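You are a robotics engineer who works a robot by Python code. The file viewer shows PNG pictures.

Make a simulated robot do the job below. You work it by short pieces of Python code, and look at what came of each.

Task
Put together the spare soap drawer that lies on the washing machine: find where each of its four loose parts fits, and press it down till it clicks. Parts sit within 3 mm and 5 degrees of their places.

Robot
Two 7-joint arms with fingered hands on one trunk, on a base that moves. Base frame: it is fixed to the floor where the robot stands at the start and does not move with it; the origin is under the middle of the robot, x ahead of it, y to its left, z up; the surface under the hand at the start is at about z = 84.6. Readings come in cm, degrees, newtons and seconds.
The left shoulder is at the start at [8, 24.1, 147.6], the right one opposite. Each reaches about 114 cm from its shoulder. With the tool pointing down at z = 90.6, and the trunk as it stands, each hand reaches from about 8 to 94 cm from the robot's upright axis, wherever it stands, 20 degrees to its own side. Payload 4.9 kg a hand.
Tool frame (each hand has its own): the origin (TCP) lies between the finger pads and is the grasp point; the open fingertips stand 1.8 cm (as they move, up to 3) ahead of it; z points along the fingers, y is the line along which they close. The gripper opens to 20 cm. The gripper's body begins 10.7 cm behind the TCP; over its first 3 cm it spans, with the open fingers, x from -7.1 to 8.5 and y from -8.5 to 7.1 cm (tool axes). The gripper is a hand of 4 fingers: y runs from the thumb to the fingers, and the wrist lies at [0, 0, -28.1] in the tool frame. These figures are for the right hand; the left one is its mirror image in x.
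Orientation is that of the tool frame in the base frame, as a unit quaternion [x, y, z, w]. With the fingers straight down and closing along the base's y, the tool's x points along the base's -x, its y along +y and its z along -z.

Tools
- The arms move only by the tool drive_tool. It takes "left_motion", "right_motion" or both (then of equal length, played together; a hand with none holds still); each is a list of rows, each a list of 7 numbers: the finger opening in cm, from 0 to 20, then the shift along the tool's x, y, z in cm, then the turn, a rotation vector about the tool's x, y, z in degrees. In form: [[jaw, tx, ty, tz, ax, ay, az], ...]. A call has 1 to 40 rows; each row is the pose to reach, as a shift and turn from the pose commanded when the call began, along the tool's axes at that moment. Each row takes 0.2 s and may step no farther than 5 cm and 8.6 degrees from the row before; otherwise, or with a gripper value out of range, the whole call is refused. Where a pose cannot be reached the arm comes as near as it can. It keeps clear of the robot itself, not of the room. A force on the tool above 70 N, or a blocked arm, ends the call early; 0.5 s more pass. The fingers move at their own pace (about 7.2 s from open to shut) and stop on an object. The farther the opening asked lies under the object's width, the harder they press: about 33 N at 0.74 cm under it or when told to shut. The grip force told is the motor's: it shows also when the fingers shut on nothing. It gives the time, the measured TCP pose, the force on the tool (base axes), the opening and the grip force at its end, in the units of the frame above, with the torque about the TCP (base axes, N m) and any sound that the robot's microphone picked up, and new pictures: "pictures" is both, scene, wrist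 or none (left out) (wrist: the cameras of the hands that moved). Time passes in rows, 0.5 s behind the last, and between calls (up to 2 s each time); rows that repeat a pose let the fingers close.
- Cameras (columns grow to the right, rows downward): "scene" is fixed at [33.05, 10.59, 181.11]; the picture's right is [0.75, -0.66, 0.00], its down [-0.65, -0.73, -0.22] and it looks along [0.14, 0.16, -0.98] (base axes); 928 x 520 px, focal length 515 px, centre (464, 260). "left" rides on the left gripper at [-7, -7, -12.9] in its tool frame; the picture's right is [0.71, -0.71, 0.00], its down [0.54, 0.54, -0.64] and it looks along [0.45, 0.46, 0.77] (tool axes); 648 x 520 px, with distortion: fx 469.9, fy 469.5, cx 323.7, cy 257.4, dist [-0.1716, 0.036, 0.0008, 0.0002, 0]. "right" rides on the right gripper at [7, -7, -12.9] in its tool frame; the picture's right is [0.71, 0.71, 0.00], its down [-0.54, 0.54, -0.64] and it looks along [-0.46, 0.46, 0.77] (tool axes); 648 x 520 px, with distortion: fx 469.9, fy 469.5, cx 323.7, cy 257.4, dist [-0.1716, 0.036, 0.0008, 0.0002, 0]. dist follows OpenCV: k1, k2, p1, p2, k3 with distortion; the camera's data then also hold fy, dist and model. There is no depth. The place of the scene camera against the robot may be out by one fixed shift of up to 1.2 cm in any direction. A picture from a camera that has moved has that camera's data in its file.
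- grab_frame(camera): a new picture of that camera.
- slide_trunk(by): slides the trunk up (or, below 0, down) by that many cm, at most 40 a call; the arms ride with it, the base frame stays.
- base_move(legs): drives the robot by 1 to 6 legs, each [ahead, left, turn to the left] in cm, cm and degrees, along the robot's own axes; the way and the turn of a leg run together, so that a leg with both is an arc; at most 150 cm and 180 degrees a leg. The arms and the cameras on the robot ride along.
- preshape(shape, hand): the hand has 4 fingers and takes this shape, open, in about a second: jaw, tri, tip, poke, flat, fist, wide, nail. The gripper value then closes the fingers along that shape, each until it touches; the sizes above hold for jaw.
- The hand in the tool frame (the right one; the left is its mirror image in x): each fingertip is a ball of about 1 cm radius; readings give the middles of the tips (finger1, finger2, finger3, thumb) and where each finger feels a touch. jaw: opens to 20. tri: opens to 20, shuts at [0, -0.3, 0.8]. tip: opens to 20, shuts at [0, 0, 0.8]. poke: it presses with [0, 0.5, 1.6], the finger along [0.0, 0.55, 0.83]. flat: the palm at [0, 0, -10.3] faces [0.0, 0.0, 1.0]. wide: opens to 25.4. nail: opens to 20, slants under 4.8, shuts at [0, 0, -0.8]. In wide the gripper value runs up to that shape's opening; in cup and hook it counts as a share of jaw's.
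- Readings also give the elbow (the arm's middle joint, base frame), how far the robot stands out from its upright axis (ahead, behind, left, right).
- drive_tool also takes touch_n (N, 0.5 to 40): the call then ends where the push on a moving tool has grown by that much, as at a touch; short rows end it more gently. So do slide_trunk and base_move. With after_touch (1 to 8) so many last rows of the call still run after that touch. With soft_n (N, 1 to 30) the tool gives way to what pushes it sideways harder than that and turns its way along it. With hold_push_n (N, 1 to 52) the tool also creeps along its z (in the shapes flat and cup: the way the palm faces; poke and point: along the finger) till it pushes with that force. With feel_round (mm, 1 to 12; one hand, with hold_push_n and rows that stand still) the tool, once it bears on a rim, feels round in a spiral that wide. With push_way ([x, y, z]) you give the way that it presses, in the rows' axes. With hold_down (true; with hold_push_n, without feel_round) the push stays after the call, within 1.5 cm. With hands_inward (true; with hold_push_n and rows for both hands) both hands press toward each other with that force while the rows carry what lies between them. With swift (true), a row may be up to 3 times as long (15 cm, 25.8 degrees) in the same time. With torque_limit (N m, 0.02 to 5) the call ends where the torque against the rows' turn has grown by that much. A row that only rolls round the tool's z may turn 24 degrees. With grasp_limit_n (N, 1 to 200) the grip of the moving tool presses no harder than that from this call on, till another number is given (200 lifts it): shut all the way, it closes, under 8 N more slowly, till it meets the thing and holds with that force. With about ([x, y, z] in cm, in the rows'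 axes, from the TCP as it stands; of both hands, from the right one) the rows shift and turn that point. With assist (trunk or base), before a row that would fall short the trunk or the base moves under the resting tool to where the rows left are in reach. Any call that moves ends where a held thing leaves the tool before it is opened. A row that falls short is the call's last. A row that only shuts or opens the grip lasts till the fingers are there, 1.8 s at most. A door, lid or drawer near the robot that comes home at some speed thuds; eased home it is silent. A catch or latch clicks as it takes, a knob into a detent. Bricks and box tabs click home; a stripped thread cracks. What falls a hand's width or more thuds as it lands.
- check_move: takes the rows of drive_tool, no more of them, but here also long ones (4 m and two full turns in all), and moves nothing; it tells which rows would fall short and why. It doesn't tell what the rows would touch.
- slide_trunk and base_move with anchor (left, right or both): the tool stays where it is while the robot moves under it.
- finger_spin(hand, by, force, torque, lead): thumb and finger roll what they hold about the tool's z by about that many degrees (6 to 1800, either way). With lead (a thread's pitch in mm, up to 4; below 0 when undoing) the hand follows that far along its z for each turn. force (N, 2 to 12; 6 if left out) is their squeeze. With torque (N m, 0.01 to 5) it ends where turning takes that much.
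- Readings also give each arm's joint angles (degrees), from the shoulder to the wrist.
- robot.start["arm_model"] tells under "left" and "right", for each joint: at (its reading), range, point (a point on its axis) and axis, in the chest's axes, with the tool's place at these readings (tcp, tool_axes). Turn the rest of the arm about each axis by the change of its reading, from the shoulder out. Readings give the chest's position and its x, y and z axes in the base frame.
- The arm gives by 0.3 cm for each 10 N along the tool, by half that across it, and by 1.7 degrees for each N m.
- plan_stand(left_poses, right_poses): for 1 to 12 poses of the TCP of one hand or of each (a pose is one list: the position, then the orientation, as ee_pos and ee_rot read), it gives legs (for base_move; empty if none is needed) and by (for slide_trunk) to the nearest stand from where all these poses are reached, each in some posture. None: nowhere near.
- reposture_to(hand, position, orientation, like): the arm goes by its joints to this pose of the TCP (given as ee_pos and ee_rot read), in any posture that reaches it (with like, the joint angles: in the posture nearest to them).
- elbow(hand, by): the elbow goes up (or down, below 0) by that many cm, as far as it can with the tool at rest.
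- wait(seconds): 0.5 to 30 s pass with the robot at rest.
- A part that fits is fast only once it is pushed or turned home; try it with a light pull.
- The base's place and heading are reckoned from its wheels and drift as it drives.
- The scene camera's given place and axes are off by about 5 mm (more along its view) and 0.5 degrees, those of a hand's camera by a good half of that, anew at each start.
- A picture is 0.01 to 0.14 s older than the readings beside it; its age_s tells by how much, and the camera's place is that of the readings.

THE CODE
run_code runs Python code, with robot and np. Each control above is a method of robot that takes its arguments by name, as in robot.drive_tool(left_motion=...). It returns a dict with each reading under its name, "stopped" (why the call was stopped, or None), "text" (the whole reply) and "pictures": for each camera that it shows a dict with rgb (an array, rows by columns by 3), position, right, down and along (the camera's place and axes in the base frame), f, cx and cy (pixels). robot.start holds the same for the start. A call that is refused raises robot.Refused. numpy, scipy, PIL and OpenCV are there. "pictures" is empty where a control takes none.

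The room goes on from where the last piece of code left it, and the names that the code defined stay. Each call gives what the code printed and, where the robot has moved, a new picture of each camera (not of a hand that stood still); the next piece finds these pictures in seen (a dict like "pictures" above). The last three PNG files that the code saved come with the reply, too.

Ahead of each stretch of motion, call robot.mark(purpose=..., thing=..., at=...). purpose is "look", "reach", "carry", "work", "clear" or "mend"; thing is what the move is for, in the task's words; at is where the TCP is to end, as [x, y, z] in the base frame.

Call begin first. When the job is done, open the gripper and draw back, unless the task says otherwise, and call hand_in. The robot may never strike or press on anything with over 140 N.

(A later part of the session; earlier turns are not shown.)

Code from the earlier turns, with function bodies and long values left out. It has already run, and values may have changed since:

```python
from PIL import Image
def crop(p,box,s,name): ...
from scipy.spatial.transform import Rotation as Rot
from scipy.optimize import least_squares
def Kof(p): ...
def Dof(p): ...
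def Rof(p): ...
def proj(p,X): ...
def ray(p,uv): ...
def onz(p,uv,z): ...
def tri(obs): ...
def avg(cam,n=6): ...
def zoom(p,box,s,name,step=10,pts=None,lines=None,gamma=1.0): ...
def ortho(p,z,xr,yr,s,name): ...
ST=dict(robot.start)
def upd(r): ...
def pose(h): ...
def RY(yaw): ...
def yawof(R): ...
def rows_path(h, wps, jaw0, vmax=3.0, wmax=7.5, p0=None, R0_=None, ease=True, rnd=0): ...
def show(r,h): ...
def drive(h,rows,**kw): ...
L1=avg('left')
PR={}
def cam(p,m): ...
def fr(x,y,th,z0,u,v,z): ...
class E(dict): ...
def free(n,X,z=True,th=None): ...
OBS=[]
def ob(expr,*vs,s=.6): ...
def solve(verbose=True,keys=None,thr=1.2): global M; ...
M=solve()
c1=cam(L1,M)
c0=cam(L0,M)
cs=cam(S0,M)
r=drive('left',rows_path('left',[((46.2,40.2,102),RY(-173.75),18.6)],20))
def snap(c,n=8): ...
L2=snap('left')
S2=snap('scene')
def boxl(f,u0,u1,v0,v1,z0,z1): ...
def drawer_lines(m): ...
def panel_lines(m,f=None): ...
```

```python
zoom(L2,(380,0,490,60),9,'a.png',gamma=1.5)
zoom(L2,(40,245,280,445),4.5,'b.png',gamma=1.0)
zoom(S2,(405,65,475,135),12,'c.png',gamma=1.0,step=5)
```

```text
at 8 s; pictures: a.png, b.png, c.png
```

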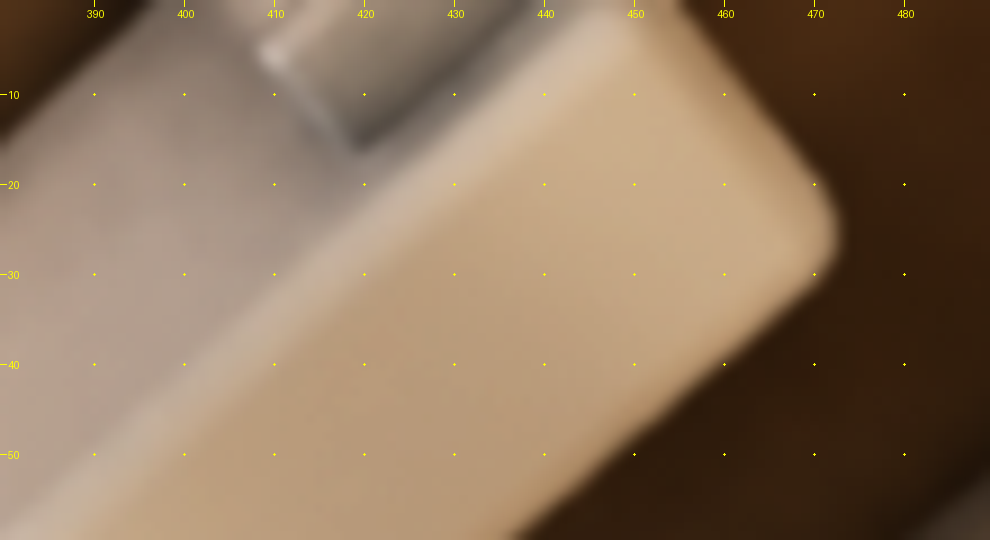

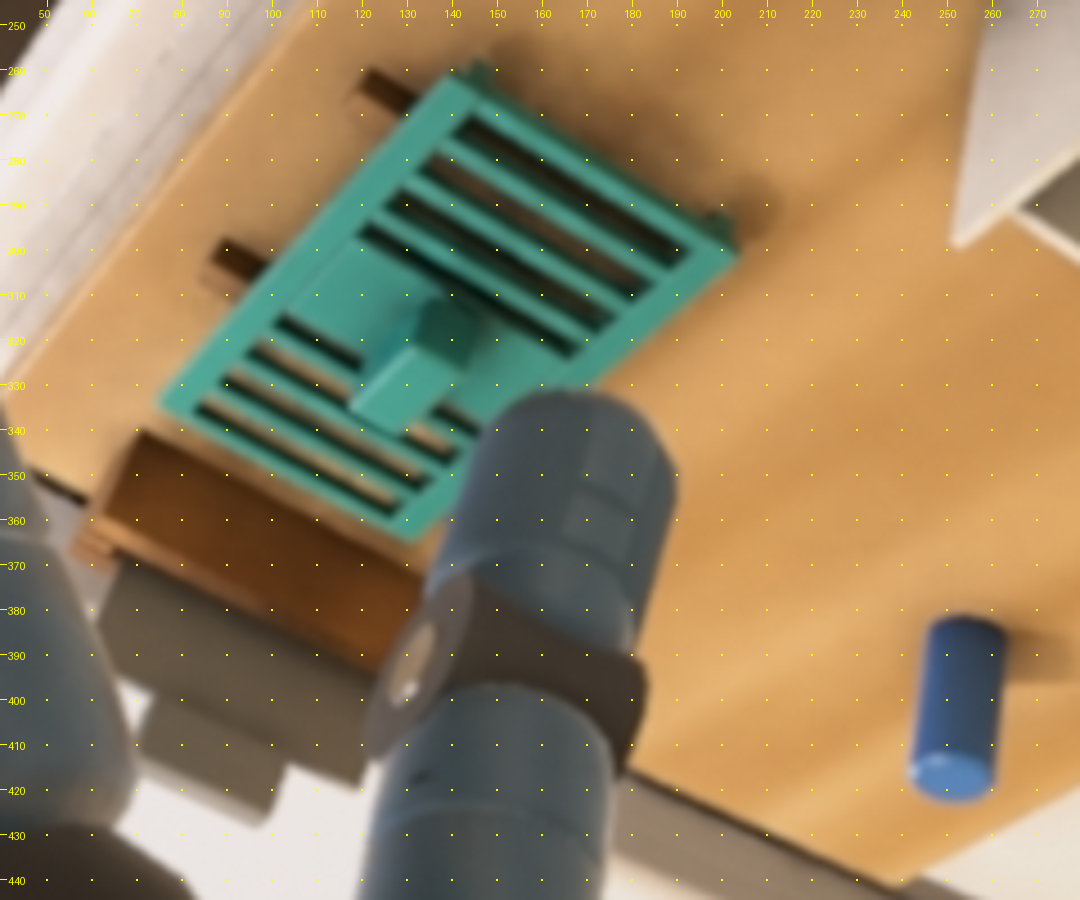

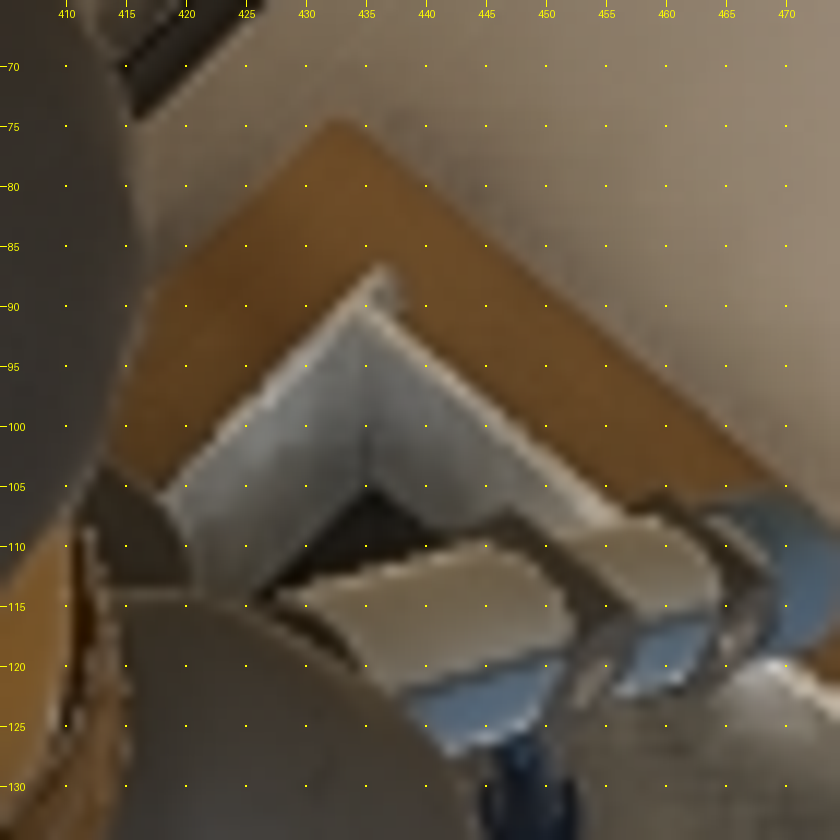

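```python
def cam(p,m):
    c=p['cam']; q=dict(p); Rm=Rof(p)
    U,_,Vt=np.linalg.svd(Rm); Rm=U@Vt
    t=np.array([m[f'{c}_t{i}'] for i in range(3)]); w=np.array([m[f'{c}_r{i}'] for i in range(3)])
    n=p.get('nm')
    if n and f'_{n}t0' in m:
        t=t+[m[f'_{n}t{i}'] for i in range(3)]; w=w+[m[f'_{n}r{i}'] for i in range(3)]
    q['position']=p['position']+t@Rm
    q['right'],q['down'],q['along']=Rot.from_rotvec(w,degrees=True).as_matrix()@Rm; return q
def nuis(p,n,a=.04,b=.06):
    p['nm']=n
    for i in range(3): PR[f'_{n}t{i}']=(0,a);PR[f'_{n}r{i}']=(0,b)
for n in('L0','L1','L2','R0'): nuis(globals()[n],n)
PR.update(lip=(.3,.2),rib=(.5,.3),cw=(7.4,1))
ob("Pn(-ht-cd,-ci,0)",L2,(234.8,141.2))
ob("Pn(-ht-cd,-co,0)",L2,(222,154.7))
ob("Pn(-ht-cd,-co,ch)",L2,(204.8,204.2))
ob("Pn(-ht-cd,-ci,ch)",L2,(220.5,190))
ob("Pn(-ht,-ci,ch)",L2,(229.5,196.3))
ob("Pn(-ht-cd+lip,-ci,H)",L2,(226,188.3))
ob("Pn(-ht,-cw,0)",L2,(236.5,155.7),s=1.5)
ob("Pn(-ht,-hl,Hp)",L2,(212.3,221.8),s=1)
ob("Pn(ht,-hl,Hp)",L2,(236,238.2),s=1)
ob("Pn(ht,hl,Hp)",L2,(475.5,26.5),s=1)
ob("Pn(-ht-cd,ci,ch)",L2,(409.7,5.7))
ob("Pn(-ht,ci,ch)",L2,(419,17))
ob("D(-hw,-Ld,H)",L2,(252,299.3));ob("D(um,-Ld,H)",L2,(328,343.8));ob("D(hw,-Ld,H)",L2,(376,377.2))
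ob("D(-hw-wt,-Ld,0)",L2,(258.7,246.5),s=1)
ob("D(-hw,vs+sg,H)",L2,(334.3,235.3));ob("D(um,vs+sg,H)",L2,(405,293.5));ob("D(um,vs-sg,H)",L2,(395.7,299.3))
ob("D(um-rib,vs+sg,H)",L2,(397.5,287),L1,(175.5,140.5),s=1);ob("D(um-rib,vs-sg,H)",L2,(389.3,293.3),s=1)
ob("D(-hw+rib,vs-sg,H)",L1,(211.8,81));ob("D(-hw+rib,vs+sg,H)",L1,(221,88.3),L2,(340,239.7))
ob("D(um,vc,H)",L2,(454.5,261.8));ob("D(hw,vc,H)",L2,(501,305.7));ob("D(um,0,H)",L2,(632.5,141))
ob("D(up,vp,zp)",L2,(550,213.5))
ob("D(hw,0,H)",S2,(434.4,89.7));ob("D(wing,0,H)",S2,(436.8,86.6));ob("B('bFL')",S2,(432.6,73.8))
ob("B('bFR')",L2,(238.5,442),s=1)
ob("B('cap',caph)",L2,(251.2,417.3));ob("B('cap')",L2,(254.6,386),s=1)
ob("O('grid',-gw,gl,gz)",L2,(138.8,261.3));ob("O('grid',gw,gl,gz)",L2,(204,302));ob("O('grid',-gw,-gl,gz)",L2,(74,335.3));ob("O('grid',gw,-gl,gz)",L2,(132,365.3))
ob("O('grid',0,0,gtz)",L2,(129.7,331.7),s=1)
ob("O('div',0,0,dtz)",L2,(83.5,420),s=1)
MK=[k for k in PR if k[0]!='_']
M=solve(keys=MK)
```

```text
res B('bNL') scene [342. 164.] [-0.29 -1.27]
  res D(-wing,0,H) left [389.7 210. ] [-1.29 -0.02]
  res D(-wing,-wt,0) left [185.3  76. ] [ 1.7  -0.72]
  res D(-wing,-wt,0) left [382.  178.3] [-1.02 -2.15]
  res D(um,-Ld,H) left [92.5 87.3] [-2.84 -2.24]
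  res D(um,-Ld,H) right [587. 251.] [-0.85 -1.44]
  res Pn(-ht,-hl,Hp) left [212.3 221.8] [-1.32 -1.07]
  res D(-hw,-Ld,H) left [252.  299.3] [ 0.95 -1.37]
  res D(um,-Ld,H) left [328.  343.8] [-2.09  0.92]
  res D(hw,-Ld,H) left [376.  377.2] [ 1.26 -0.14]
  res D(-hw,vs+sg,H) left [334.3 235.3] [-1.61 -0.21]
  res D(um-rib,vs+sg,H) left [397.5 287. ] [1.91 1.79]
  res D(um-rib,vs-sg,H) left [389.3 293.3] [0.54 1.82]
  res D(um,0,H) left [632.5 141. ] [ 0.15 -1.48]
cost 79.04831023654489 238
scene_t0=-0.46±0.45; scene_r0=0.18±0.26; scene_t1=0.01±0.43; scene_r1=0.10±0.26; scene_t2=0.05±0.37; scene_r2=-0.14±0.20; left_t0=-0.09±0.07; left_r0=0.29±0.11; left_t1=-0.04±0.17; left_r1=-0.11±0.15; left_t2=-0.07±0.18; left_r2=-0.12±0.16; right_t0=-0.21±0.24; right_r0=0.06±0.20; right_t1=0.15±0.22; right_r1=0.44±0.23; right_t2=0.15±0.22; right_r2=0.09±0.20; dx=56.60±0.08; dy=53.03±0.09; dth=6.05±0.21; zb=87.18±0.31; H=5.42±0.05; hw=6.38±0.03; um=0.54±0.02; wing=7.27±0.05; Ld=23.89±0.11; vc=-12.43±0.07; vs=-16.87±0.08; sg=0.41±0.01; up=3.44±0.10; vp=-6.20±0.05; zp=3.47±0.13; wt=0.11±0.02; px=46.20±0.04; py=40.15±0.04; pth=6.20±0.21; hl=8.19±0.05; ht=0.86±0.02; Hp=6.56±0.09; co=8.02±0.05; ci=6.65±0.04; cd=0.70±0.02; ch=5.81±0.06; bFR_x=72.67±0.20; bFR_y=5.43±0.20; bNL_x=41.18±0.10; bNL_y=56.52±0.12; bFL_x=66.93±0.17; bFL_y=59.26±0.17; cap_x=65.49±0.14; cap_y=15.41±0.14; caph=3.61±0.08; grid_x=50.76±0.10; grid_y=15.94±0.12; grid_th=6.39±0.25; gl=6.00±0.04; gw=2.99±0.02; gz=1.64±0.06; gtz=3.03±0.10; div_x=53.54±0.13; div_y=5.96±0.17; div_th=5.00±20.00; dtz=6.50±0.11; lip=0.33±0.04; rib=0.62±0.03; cw=7.40±0.12
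at 8 s; pictures: none, as the robot has not moved
```

```python
PR['Lm']=(23.6,1)
OBS[:]=[(e.replace('D(um,-Ld','D(um,-Lm'),compile(e.replace('D(um,-Ld','D(um,-Lm'),'e','eval'),p,uv,s) for e,c,p,uv,s in OBS]
M=solve(verbose=False)
def intool(p,uv,n=(1,0,0),d=0):
    c=cam(p,M);t,R=p['tcp'];o=R.inv().apply(c['position']-t);v=R.inv().apply(ray(c,uv));n=np.array(n,float)
    return o+v*(d-o@n)/(v@n)
for uv in((166,354),(153,397),(140,476)): print(intool(L2,uv))
t,R=L2['tcp']
zoom(cam(L2,M),(80,310,230,520),4,'a.png',pts=[t+R.apply(L2['tips'][1])])
print({k:round(M[k],2) for k in('px','py','pth','dx','dy','dth','zb','Hp','H')})
```

```text
[ 0.   10.85  0.88]
[ 0.   10.92 -1.49]
[ 0.   10.08 -5.42]
{'px': np.float64(46.2), 'py': np.float64(40.15), 'pth': np.float64(6.2), 'dx': np.float64(56.6), 'dy': np.float64(53.02), 'dth': np.float64(6.04), 'zb': np.float64(87.18), 'Hp': np.float64(6.56), 'H': np.float64(5.42)}
at 8 s; pictures: a.png
```

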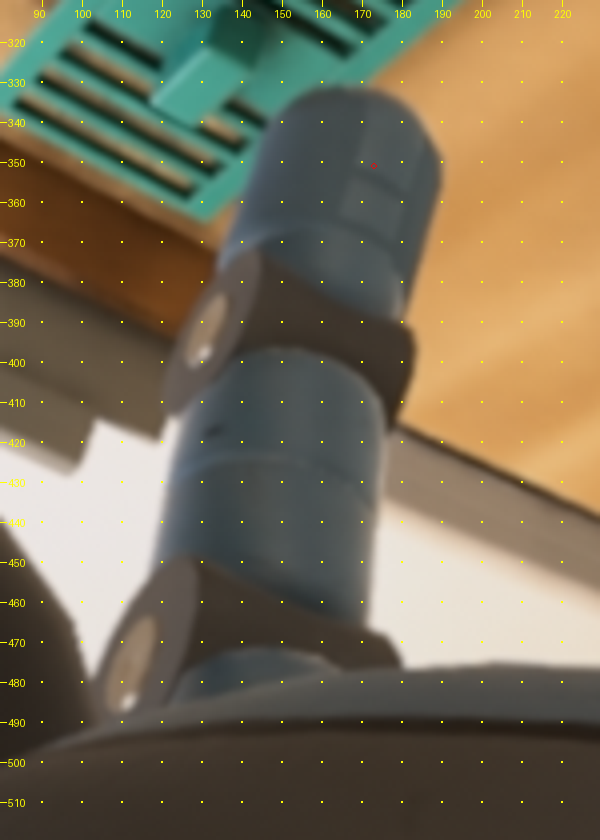

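```python
r=drive('left',rows_path('left',[((46.2,40.15,93.2),RY(-173.85),18.6)],18.6,vmax=1.5),touch_n=6)
if not r['stopped']:
    L3=snap('left')
    r=drive('left',[[15.2,0,0,0,0,0,0]]*3,grasp_limit_n=25)
    print(r['text'])
    L4=snap('left')
    zoom(cam(L3,M),(100,0,648,400),2,'a.png',step=20,lines=drawer_lines(M)+panel_lines(M))
    zoom(cam(L4,M),(100,0,648,400),2,'b.png',step=20,lines=drawer_lines(M)+panel_lines(M))
```

```text
t 11.9 stopped None | pos [46.17 40.29 93.18] ypr [-173.69    0.01    0.11] F [0.5, 1.4, 0.0] T [-0.01, -0.01, -0.02] w 18.71 gf 0.0
t 13.8 stopped None | pos [46.12 40.25 93.28] ypr [-173.58   -0.23    0.01] F [1.5, 0.3, 1.9] T [0.05, -0.29, -0.01] w 15.51 gf 16.1
   left_mean force [0.27, -0.12, 0.21]
   left_touch [None, [-0.03, 7.97, 0.77], [12.07, 0.11, 0.63], [0.01, -8.5, 0.48]]
   right_mean force [0.14, 0.18, -0.13]
time_s: 13.8
left_ee_pos: [46.12, 40.25, 93.28]
left_ee_rot: [0.998, 0.056, 0.002, 0.0]
left_contact_force: [1.5, 0.3, 1.9]
left_mean force: [0.27, -0.12, 0.21]
left_wrist_torque: [0.05, -0.29, -0.01]
left_grip_width: 15.51
left_gripper_force: 16.1
left_shape: tip
left_fingertips: [[-12.01, 0.03, 0.35], [-0.05, 8.43, 0.78], [12.58, 0.01, 0.09], [-0.06, -9.18, 0.82]]
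left_touch: [-, [-0.03, 7.97, 0.77], [12.07, 0.11, 0.63], [0.01, -8.5, 0.48]]
left_joint angles: [-84.9, -52.6, 71.4, 122.9, 48.9, -96.4, -52.0]
left_elbow: [8.54, 59.17, 119.43]
right_ee_pos: [64.74, -2.93, 115.2]
right_ee_rot: [0.0, 1.0, -0.002, -0.002]
right_contact_force: [-0.1, -0.3, -1.0]
right_mean force: [0.14, 0.18, -0.13]
right_wrist_torque: [0.02, -0.03, 0.0]
right_grip_width: 19.99
right_gripper_force: 0.1
right_shape: jaw
right_fingertips: [[10.87, 0.01, 0.74], [0.03, 10.9, 0.74], [-10.89, 0.06, 0.84], [-0.01, -11.04, 0.81]]
right_joint angles: [23.7, 61.0, -67.7, 102.7, 63.5, -115.5, -23.0]
right_elbow: [45.78, -36.67, 127.41]
left joints allow a turn about the tool's z of: [130.0, -240.0]
trunk travel left (down, up): [-49.4, 34.6]
robot x, y, heading: [0.08, 0.08, 0.0]
stands out: [76.8, 30.0, 68.5, 44.7]
chest position: [0.55, 0.21, 147.66]
chest axes: [[1.0, -0.0001, -0.0038], [0.0001, 1.0, -0.0014], [0.0038, 0.0014, 1.0]]
at 14 s; pictures: scene, left, a.png, b.png
```

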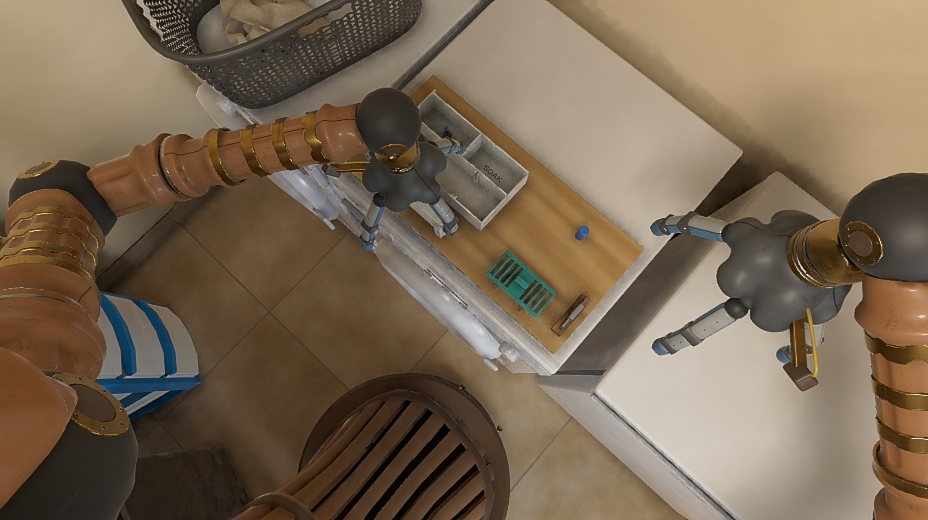

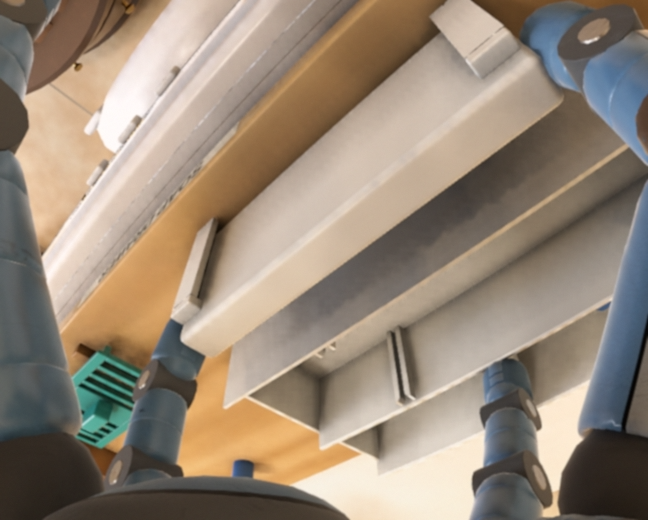

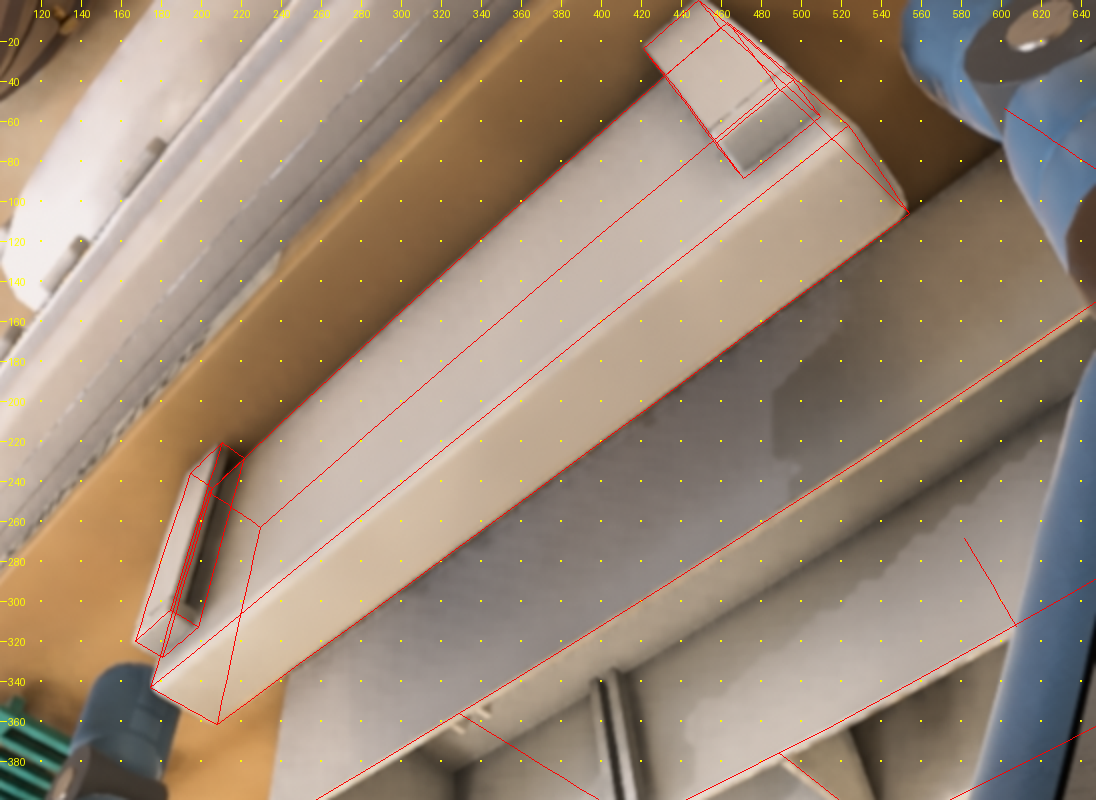

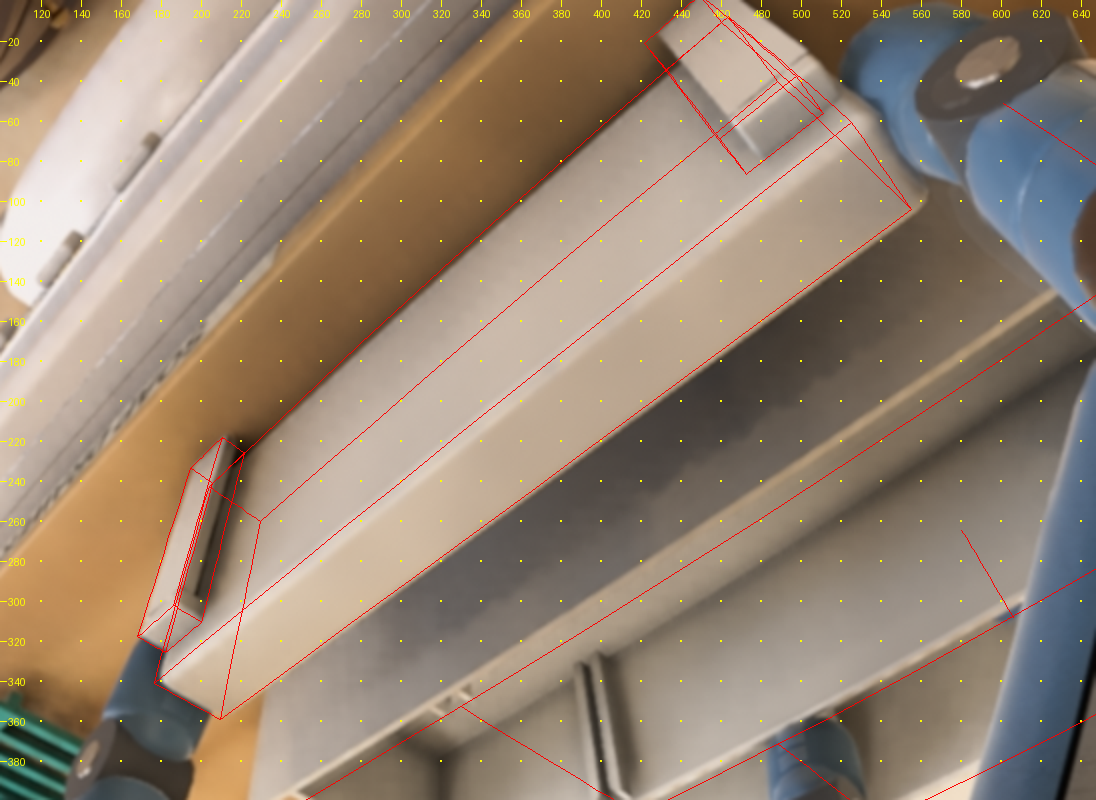

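```python
robot.mark(purpose="carry",thing="white front panel of the soap drawer",at=[56.3,54.05,93.2])
rows=rows_path('left',[((46.6,40.3,95),RY(-173.7),15.2),((46.8,40.5,100.5),RY(-173.7),15.2),((56.3,54.05,100.2),RY(-84),15.2)],15.2,vmax=2,wmax=6.5,rnd=.8)
r=drive('left',rows)
print(r['left_fingertips'],r['left_joint angles'],r['left_elbow'])
L5=snap('left');S5=snap('scene')
zoom(cam(L5,M),(0,0,648,420),1.8,'a.png',step=20,lines=drawer_lines(M))
zoom(cam(S5,M),(370,60,550,240),6,'b.png',step=10,lines=drawer_lines(M))
```

```text
t 18.1 stopped stopped in row 17 (left hand): the held thing left the tool; the commanded pose is now the measured one | pos [ 54.45  51.24 100.09] ypr [-103.23    0.2    -0.3 ] F [0.4, -0.1, -0.1] T [-0.01, 0.01, 0.0] w 14.82 gf 0.1
[[-13.86, 0.0, -0.69], [-0.05, 8.43, 0.78], [14.41, 0.02, -1.33], [-0.03, -8.61, 0.85]] [-93.4, -50.9, 95.0, 109.0, 53.6, -105.5, 2.3] [14.14, 58.66, 119.62]
at 18 s; pictures: scene, left, a.png, b.png
```

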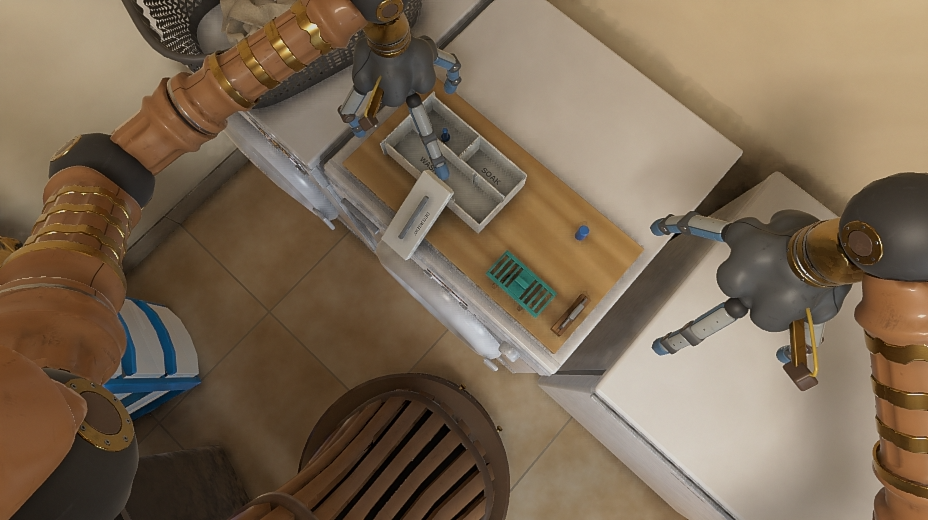

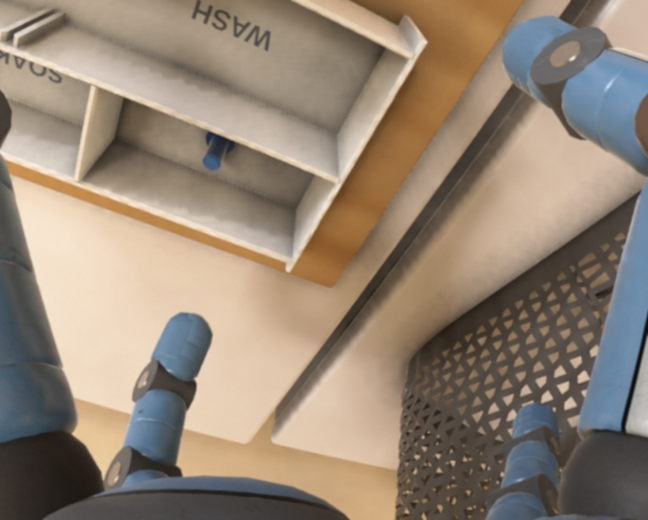

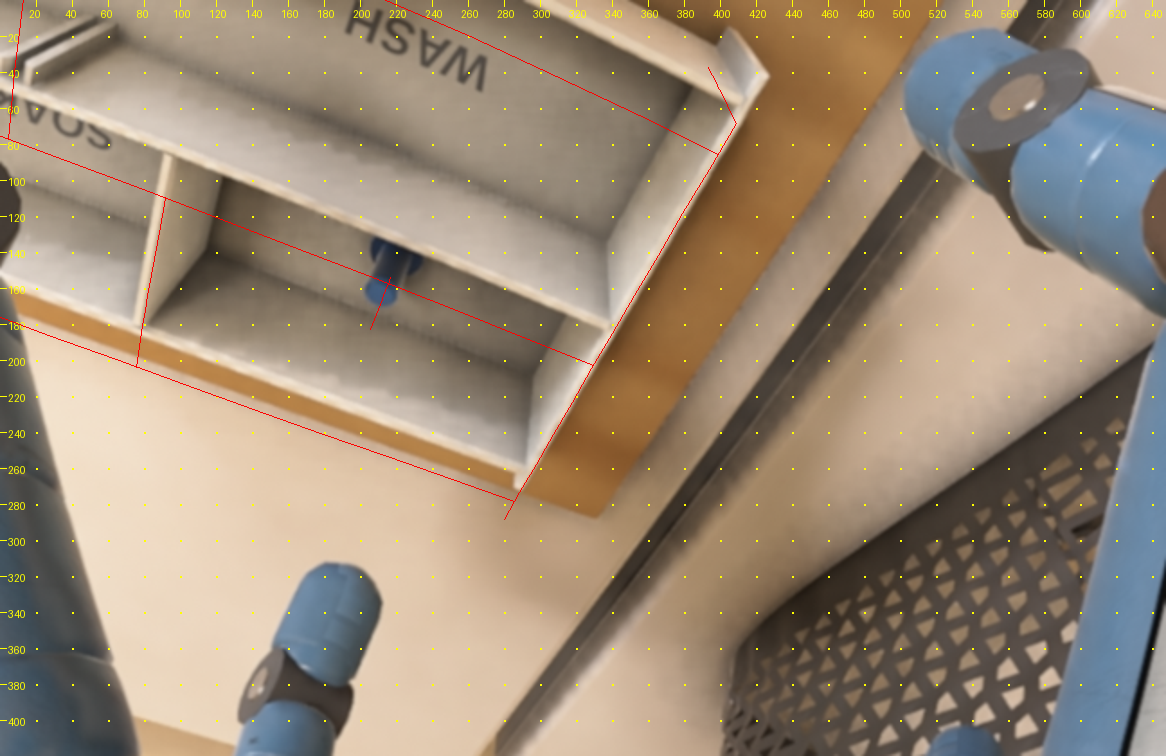

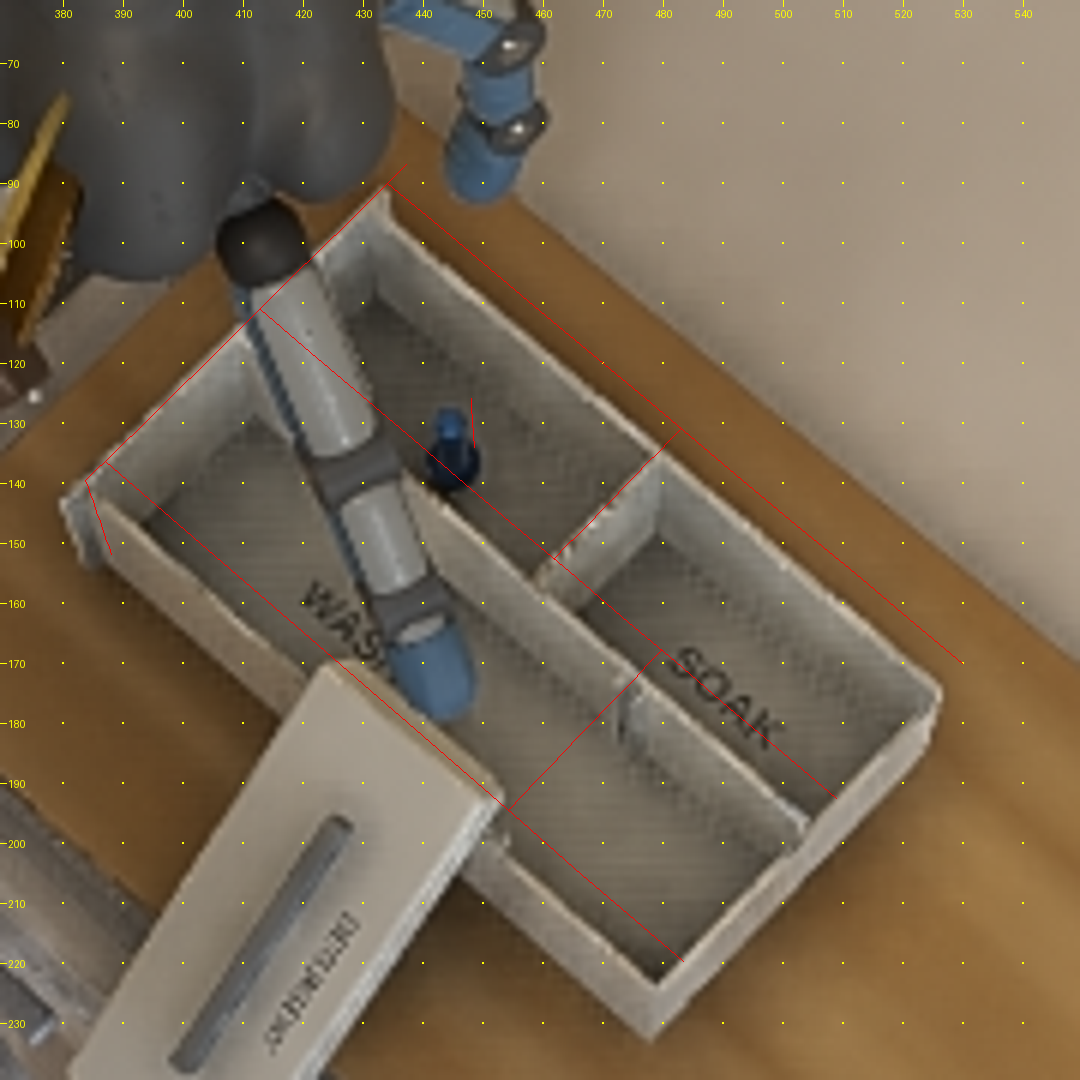

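```python
print(r['text'])
S6=snap('scene')
zoom(S6,(350,140,490,290),7,'a.png')
print(np.abs(S6['rgb'].astype(float)-S5['rgb'])[160:270,370:460].mean())
cs=cam(S6,M)
```

```text
time_s: 18.1
left_ee_pos: [54.45, 51.24, 100.09]
left_ee_rot: [0.784, 0.621, -0.003, 0.001]
left_contact_force: [0.4, -0.1, -0.1]
left_wrist_torque: [-0.01, 0.01, 0.0]
left_grip_width: 14.82
left_gripper_force: 0.1
left_shape: tip
left_fingertips: [[-13.86, 0.0, -0.69], [-0.05, 8.43, 0.78], [14.41, 0.02, -1.33], [-0.03, -8.61, 0.85]]
left_joint angles: [-93.4, -50.9, 95.0, 109.0, 53.6, -105.5, 2.3]
left_elbow: [14.14, 58.66, 119.62]
right_ee_pos: [64.72, -2.93, 115.21]
right_ee_rot: [0.0, 1.0, -0.002, -0.002]
right_contact_force: [-0.5, 0.5, -1.0]
right_wrist_torque: [-0.02, 0.01, 0.0]
right_grip_width: 19.99
right_gripper_force: 0.1
right_shape: jaw
right_fingertips: [[10.87, 0.01, 0.74], [0.03, 10.9, 0.74], [-10.89, 0.06, 0.84], [-0.01, -11.04, 0.81]]
right_joint angles: [23.8, 61.0, -67.7, 102.7, 63.5, -115.5, -23.0]
right_elbow: [46.11, -36.49, 127.37]
left joints allow a turn about the tool's z of: [180.0, -180.0]
trunk travel left (down, up): [-49.4, 34.6]
robot x, y, heading: [0.08, 0.08, 0.0]
stands out: [76.8, 30.0, 67.6, 44.7]
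chest position: [0.57, 0.23, 147.67]
chest axes: [[1.0, -0.0001, -0.004], [0.0, 1.0, -0.0016], [0.004, 0.0016, 1.0]]
stopped in row 17 (left hand): the held thing left the tool; the commanded pose is now the measured one
0.3024579124579125
at 18 s; pictures: a.png
```

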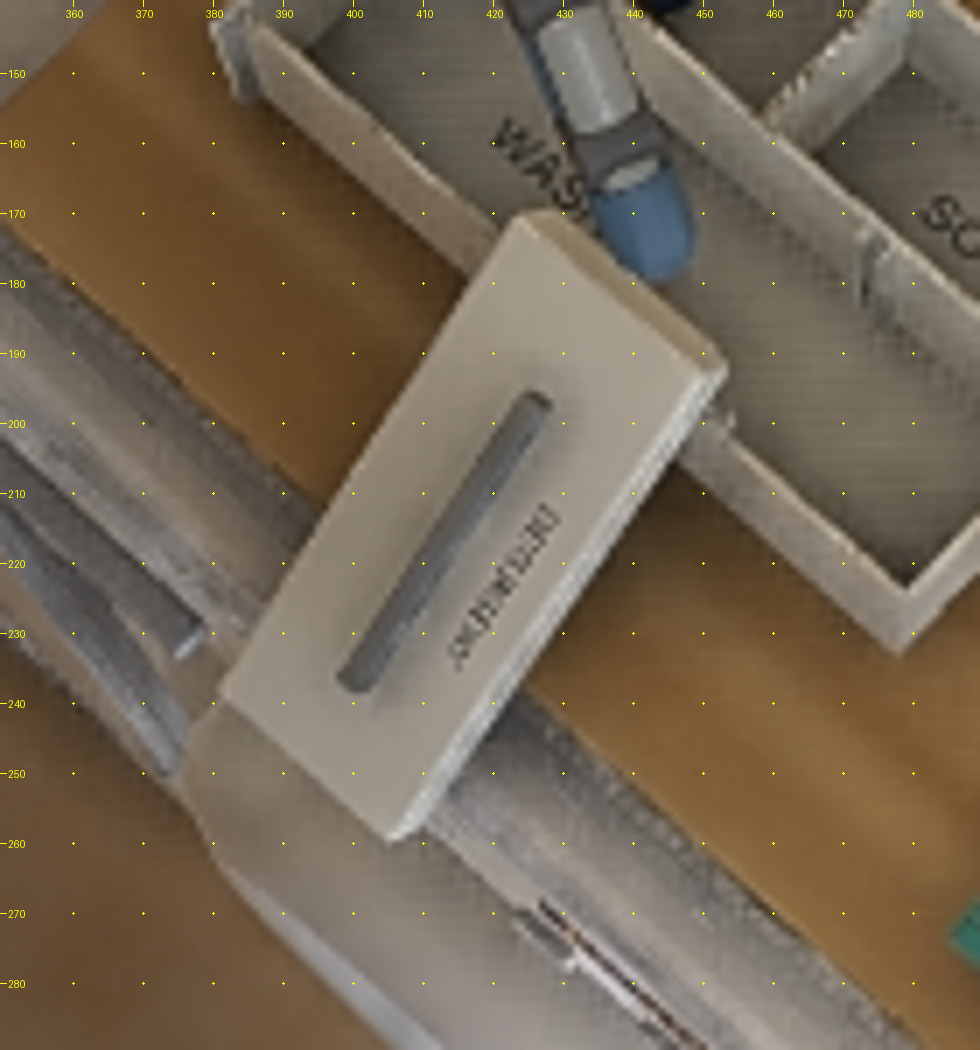

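```python
ht,hl,Hp=M['ht'],M['hl'],M['Hp']
def fitpose(obs,x0,pr=True):
    # obs: (camera, local point, uv)
    def res(x):
        R=Rot.from_rotvec(x[3:]); return np.concatenate([proj(c,x[:3]+R.apply(q))[0]-uv for c,q,uv in obs])
    r=least_squares(res,x0); sd=np.sqrt(np.diag(np.linalg.pinv(r.jac.T@r.jac)))*.5
    if pr: print('res',r.fun.round(1),'sd',sd[:3],np.degrees(sd[3:]))
    return r.x[:3],Rot.from_rotvec(r.x[3:])
# text reads from the drawer end outward: the top of the panel is on the handle side (+Y)
for sgn in (1,-1):
    if sgn==1: # top toward +Y ; u up, z=+Y, v = z x u = +X
        o=[((ht,hl,Hp),(422.7,169.7)),((ht,hl,0),(450,193)),((ht,-hl,Hp),(380.3,238)),((ht,-hl,0),(405.7,260)),((-ht,hl,Hp),(428.5,169.3)),((-ht,hl,0),(454,191.5))]; Rm=np.array([[0,0,1],[1,0,0],[0,1,0]]).T
        t,R=fitpose([(cs,np.array(a),np.array(b)) for a,b in o],np.r_[45,36,88,(Rot.from_euler('y',-30,degrees=True)*Rot.from_matrix(Rm)).as_rotvec()])
        print(t,R.as_matrix().T)
        for a,b in o: print(a,t+R.apply(a))
print(onz(cs,(425,238),M['zb']),onz(cs,(410,255),85))
```

```text
res [ 0.4  0.1  0.1 -0.2  0.5 -0.1 -0.4  0.1 -0.8 -0.2  0.3  0.2] sd [0.14 0.24 0.76] [1.28 1.22 1.11]
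[45.11 34.86 89.33] [[-0.58 -0.03  0.81]
 [ 0.81  0.11  0.58]
 [-0.1   0.99 -0.03]]
(np.float64(0.8575824144246401), np.float64(8.18355391536004), np.float64(6.556441436556026)) [50.53 42.21 94.54]
(np.float64(0.8575824144246401), np.float64(8.18355391536004), 0) [51.22 35.69 94.77]
(np.float64(0.8575824144246401), np.float64(-8.18355391536004), np.float64(6.556441436556026)) [37.31 40.48 85.06]
(np.float64(0.8575824144246401), np.float64(-8.18355391536004), 0) [38.   33.97 85.29]
(np.float64(-0.8575824144246401), np.float64(8.18355391536004), np.float64(6.556441436556026)) [51.53 42.27 93.15]
(np.float64(-0.8575824144246401), np.float64(8.18355391536004), 0) [52.22 35.75 93.38]
[43.42 34.29 87.18] [39.33 34.19 85.  ]
at 18 s; pictures: none, as the robot has not moved
```

```python
o=[((ht,-hl,0),(422.7,169.7)),((ht,-hl,Hp),(450,193)),((ht,hl,0),(380.3,238)),((ht,hl,Hp),(405.7,260)),((-ht,-hl,0),(428.5,169.3)),((-ht,-hl,Hp),(454,191.5))]
Rm=np.array([[0,0,1],[-1,0,0],[0,-1,0]]).T
tP,RP=fitpose([(cs,np.array(a),np.array(b)) for a,b in o],np.r_[45,41,88,(Rot.from_euler('y',-30,degrees=True)*Rot.from_matrix(Rm)).as_rotvec()])
print(tP,RP.as_matrix().T, 'centre',tP+RP.apply([0,0,Hp/2]))
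q=lambda y:list(RY(y).as_quat())
print(robot.plan_stand(right_poses=[[55.5,54,100]+q(6),[55.5,54,93]+q(6),[53.5,6,94]+q(6),[65.5,15.4,91]+q(6),[60,47,92]+q(6)])['text'])
print('stool',[onz(cs,uv,z) for z in(0,25) for uv in((222,447),(250,500),(135,458))])
print('stool L0',[onz(c0,uv,z) for z in(0,25) for uv in((552,147),(494,182),(572,366))])
print('base',[onz(cs,uv,z) for z in(15,30) for uv in((300,460),(410,374),(509,465))])
print('blue unit',[onz(cs,uv,z) for z in(0,60) for uv in((200,380),(165,308),(90,378))])
# grasp frames for the left hand
def frame(z,y):
    z=np.array(z,float);z/=np.linalg.norm(z);y=np.array(y,float);y-=z*(y@z);y/=np.linalg.norm(y);return Rot.from_matrix(np.array([np.cross(y,z),y,z]).T)
U,V,Z=RP.as_matrix().T
for sg_ in (1,-1):
    G=frame(-U,sg_*Z); g=tP+RP.apply([.55,-2.5,Hp/2])
    for az in(-84,-55):
        Hh=frame([np.cos(np.radians(az)),np.sin(np.radians(az)),0],[0,0,sg_])
        p,R=pose('left')
        rows=[[10,*R.inv().apply(np.array(a)-p),*(R.inv()*b).as_rotvec(degrees=True)] for a,b in((g+U*10,G),(g,G),(g+[6,0,9],G),((54,30,104),Hh))]
        print(sg_,az,robot.check_move(left_motion=[list(map(float,x)) for x in rows])['text'])
```

```text
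res [ 0.4  0.1  0.1 -0.2  0.5 -0.1 -0.4  0.1 -0.8 -0.2  0.3  0.2] sd [0.1  0.23 0.75] [1.62 1.37 0.69]
[44.42 41.37 89.1 ] [[-0.58 -0.03  0.81]
 [-0.81 -0.11 -0.58]
 [ 0.1  -0.99  0.03]] centre [44.76 38.12 89.22]
legs: [[0.0, 30.0, 0.0]]
by: -10.0
stool [array([-44.23,  46.43,   0.  ]), array([-47.08,  26.98,   0.  ]), array([-67.9 ,  62.83,   0.  ]), array([-33.6 ,  41.53,  25.  ]), array([-36.06,  24.77,  25.  ]), array([-54.01,  55.67,  25.  ])]
stool L0 [array([-47.46,  26.74,   0.  ]), array([-45.3 ,  48.17,   0.  ]), array([-164.75,   74.29,    0.  ]), array([-28.9 ,  27.84,  25.  ]), array([-27.16,  45.21,  25.  ]), array([-123.96,   66.38,   25.  ])]
base [array([-22.31,  24.65,  15.  ]), array([19.27, 21.88, 15.  ]), array([ 24.26, -18.64,  15.  ]), array([-17.34,  23.42,  30.  ]), array([20.49, 20.89, 30.  ]), array([ 25.02, -15.97,  30.  ])]
blue unit [array([-37.01,  69.15,   0.  ]), array([-31.81,  97.63,   0.  ]), array([-64.84,  94.79,   0.  ]), array([-13.91,  49.86,  60.  ]), array([-10.43,  68.91,  60.  ]), array([-32.52,  67.01,  60.  ])]
1 -84 every row is in reach
left fingertips at the last pose, as now bent (base frame): [[39.8, 29.5, 104.0], [54.1, 29.2, 112.5], [68.3, 32.8, 104.0], [54.2, 29.2, 95.4]]
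1 -55 every row is in reach
left fingertips at the last pose, as now bent (base frame): [[41.9, 22.6, 104.0], [54.5, 29.3, 112.5], [65.2, 39.4, 104.0], [54.5, 29.3, 95.4]]
-1 -84 every row is in reach
left fingertips at the last pose, as now bent (base frame): [[68.1, 32.5, 104.0], [54.2, 29.2, 95.5], [39.5, 29.7, 104.0], [54.1, 29.2, 112.6]]
-1 -55 every row is in reach
left fingertips at the last pose, as now bent (base frame): [[65.1, 39.0, 104.0], [54.5, 29.3, 95.5], [41.4, 22.7, 104.0], [54.5, 29.3, 112.6]]
at 18 s; pictures: scene
```

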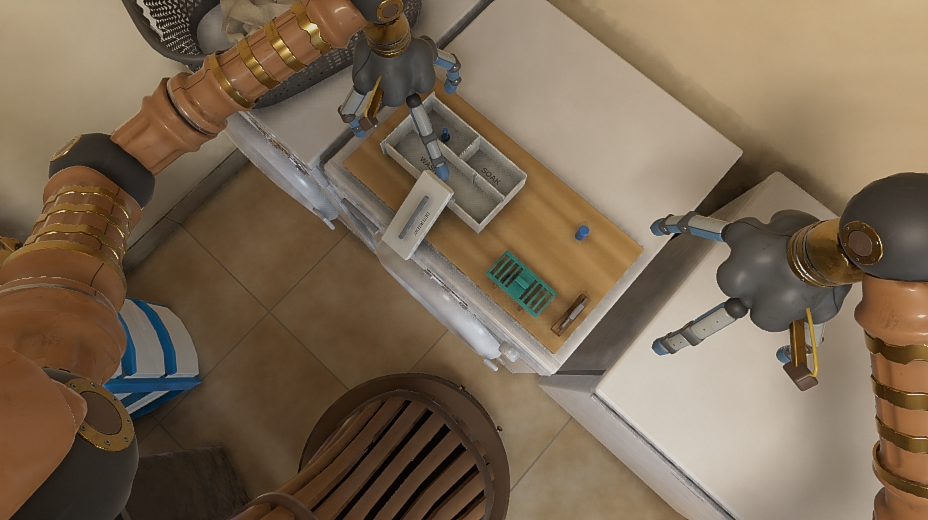

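```python
def strip(ps,box,s,name,vert=False):
    ims=[]
    for p in ps:
        zoom(p,box,s,'/tmp/t.jpg',step=20); ims.append(np.array(Image.open('/tmp/t.jpg')))
    Image.fromarray(np.concatenate(ims,0 if vert else 1)).save(name)
strip([L1,L3,L4,L5],(100,300,230,500),2.6,'a.png')
strip([L3,L4,L5],(480,0,648,190),2.6,'b.png')
for uv in((187,338),(165,385),(143,471)): print(intool(L5,uv))
for uv in((539,52),(572,82)): print(intool(L5,uv))
for uv in((558,38),(598,60)): print(intool(L4,uv))
```

```text
[0.   9.15 1.1 ]
[ 0.   10.16 -1.03]
[ 0.   10.11 -5.1 ]
[ 0.   -9.03  1.32]
[ 0.   -8.96 -1.17]
[ 0.   -9.35  0.83]
[ 0.   -9.47 -1.45]
at 18 s; pictures: a.png, b.png
```

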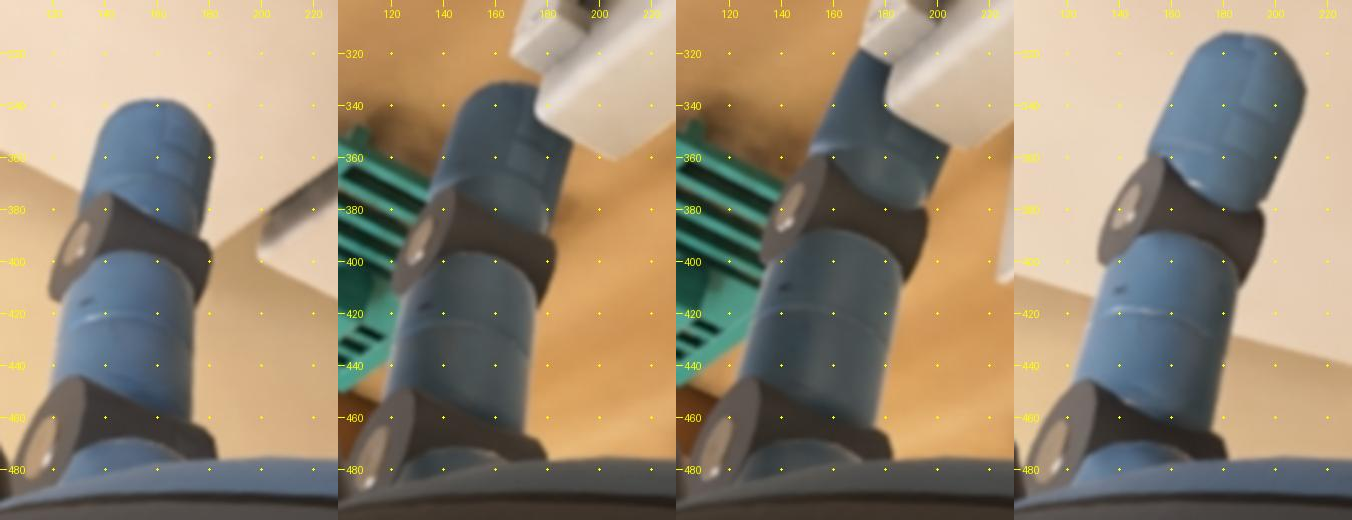

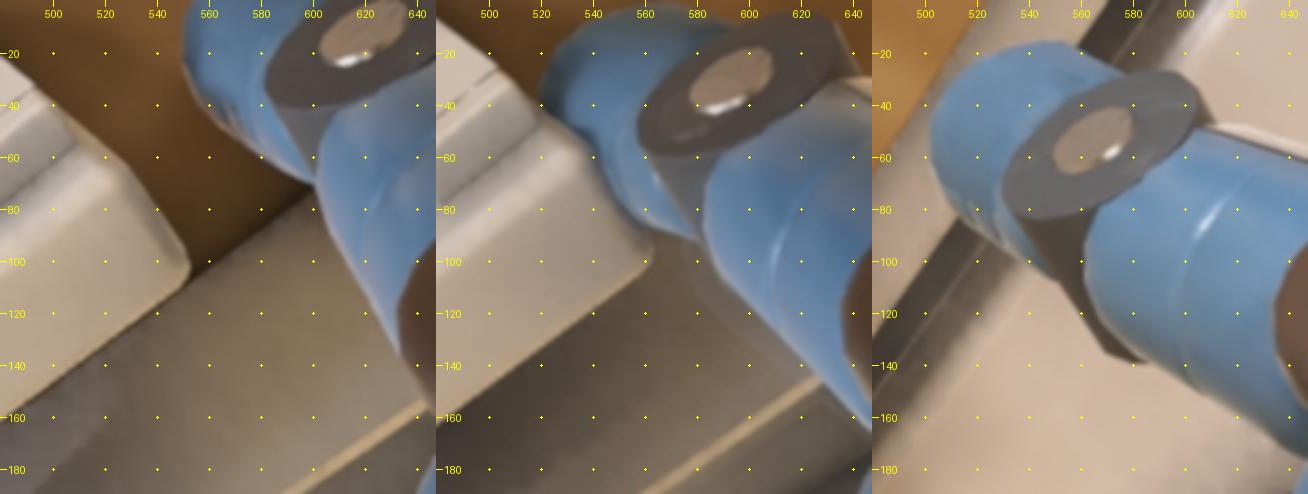

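```python
def sweep(h,rows,pts):
    p,R=pose(h); out=[]
    for w in rows:
        Q=R*Rot.from_rotvec(w[4:],degrees=True); out.append(p+R.apply(w[1:4])+Q.apply(pts))
    return np.array(out)
G=frame(-U,-Z); g=tP+RP.apply([.55,-2.5,Hp/2])
rows=rows_path('left',[(g+U*10,G,10)],14.8)
sw=sweep('left',rows,[[-14.4,0,.5],[14.4,0,.5],[0,8,1],[0,-8,1]])
print(len(rows),[sw[sw[:,i,2].argmin(),i] for i in range(4)])
print(sw[:,1])
```

```text
18 [array([51.42, 36.81, 99.8 ]), array([29.32, 36.53, 90.5 ]), array([40.41, 46.02, 98.16]), array([41.94, 39.24, 97.61])]
[[56.89 65.08 99.34]
 [55.05 64.63 98.98]
 [52.6  63.86 98.45]
 [50.17 62.88 97.89]
 [47.79 61.71 97.28]
 [45.47 60.35 96.66]
 [43.24 58.8  96.01]
 [41.11 57.09 95.36]
 [39.12 55.21 94.7 ]
 [37.28 53.19 94.06]
 [35.59 51.05 93.44]
 [34.08 48.8  92.84]
 [32.75 46.47 92.28]
 [31.61 44.08 91.76]
 [30.67 41.65 91.3 ]
 [29.92 39.2  90.88]
 [29.49 37.38 90.62]
 [29.32 36.53 90.5 ]]
at 18 s; pictures: none, as the robot has not moved
```

```python
robot.mark(purpose="mend",thing="white front panel that slipped",at=[round(float(x),1) for x in g])
r=drive('left',rows)
print(r['left_fingertips'],r['left_joint angles'],r['left_elbow'])
L6=snap('left');S7=snap('scene')
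fP=lambda u,v,z:tP+RP.apply([u,v,z])
zoom(cam(L6,M),(100,0,648,400),2,'a.png',step=20,lines=panel_lines(M,fP))
```

```text
t 22.4 stopped None | pos [40.67 38.   99.37] ypr [  7.39 -35.69   2.38] F [-0.1, -0.1, -0.1] T [0.03, -0.01, 0.01] w 10.18 gf 0.0
[[-14.55, 0.0, -1.32], [0.01, 6.05, 0.84], [14.59, -0.04, -1.33], [-0.01, -5.98, 0.76]] [-16.2, -38.9, 33.7, 146.8, 21.7, -75.5, 93.7] [-15.81, 33.35, 110.9]
at 22 s; pictures: scene, left, a.png
```

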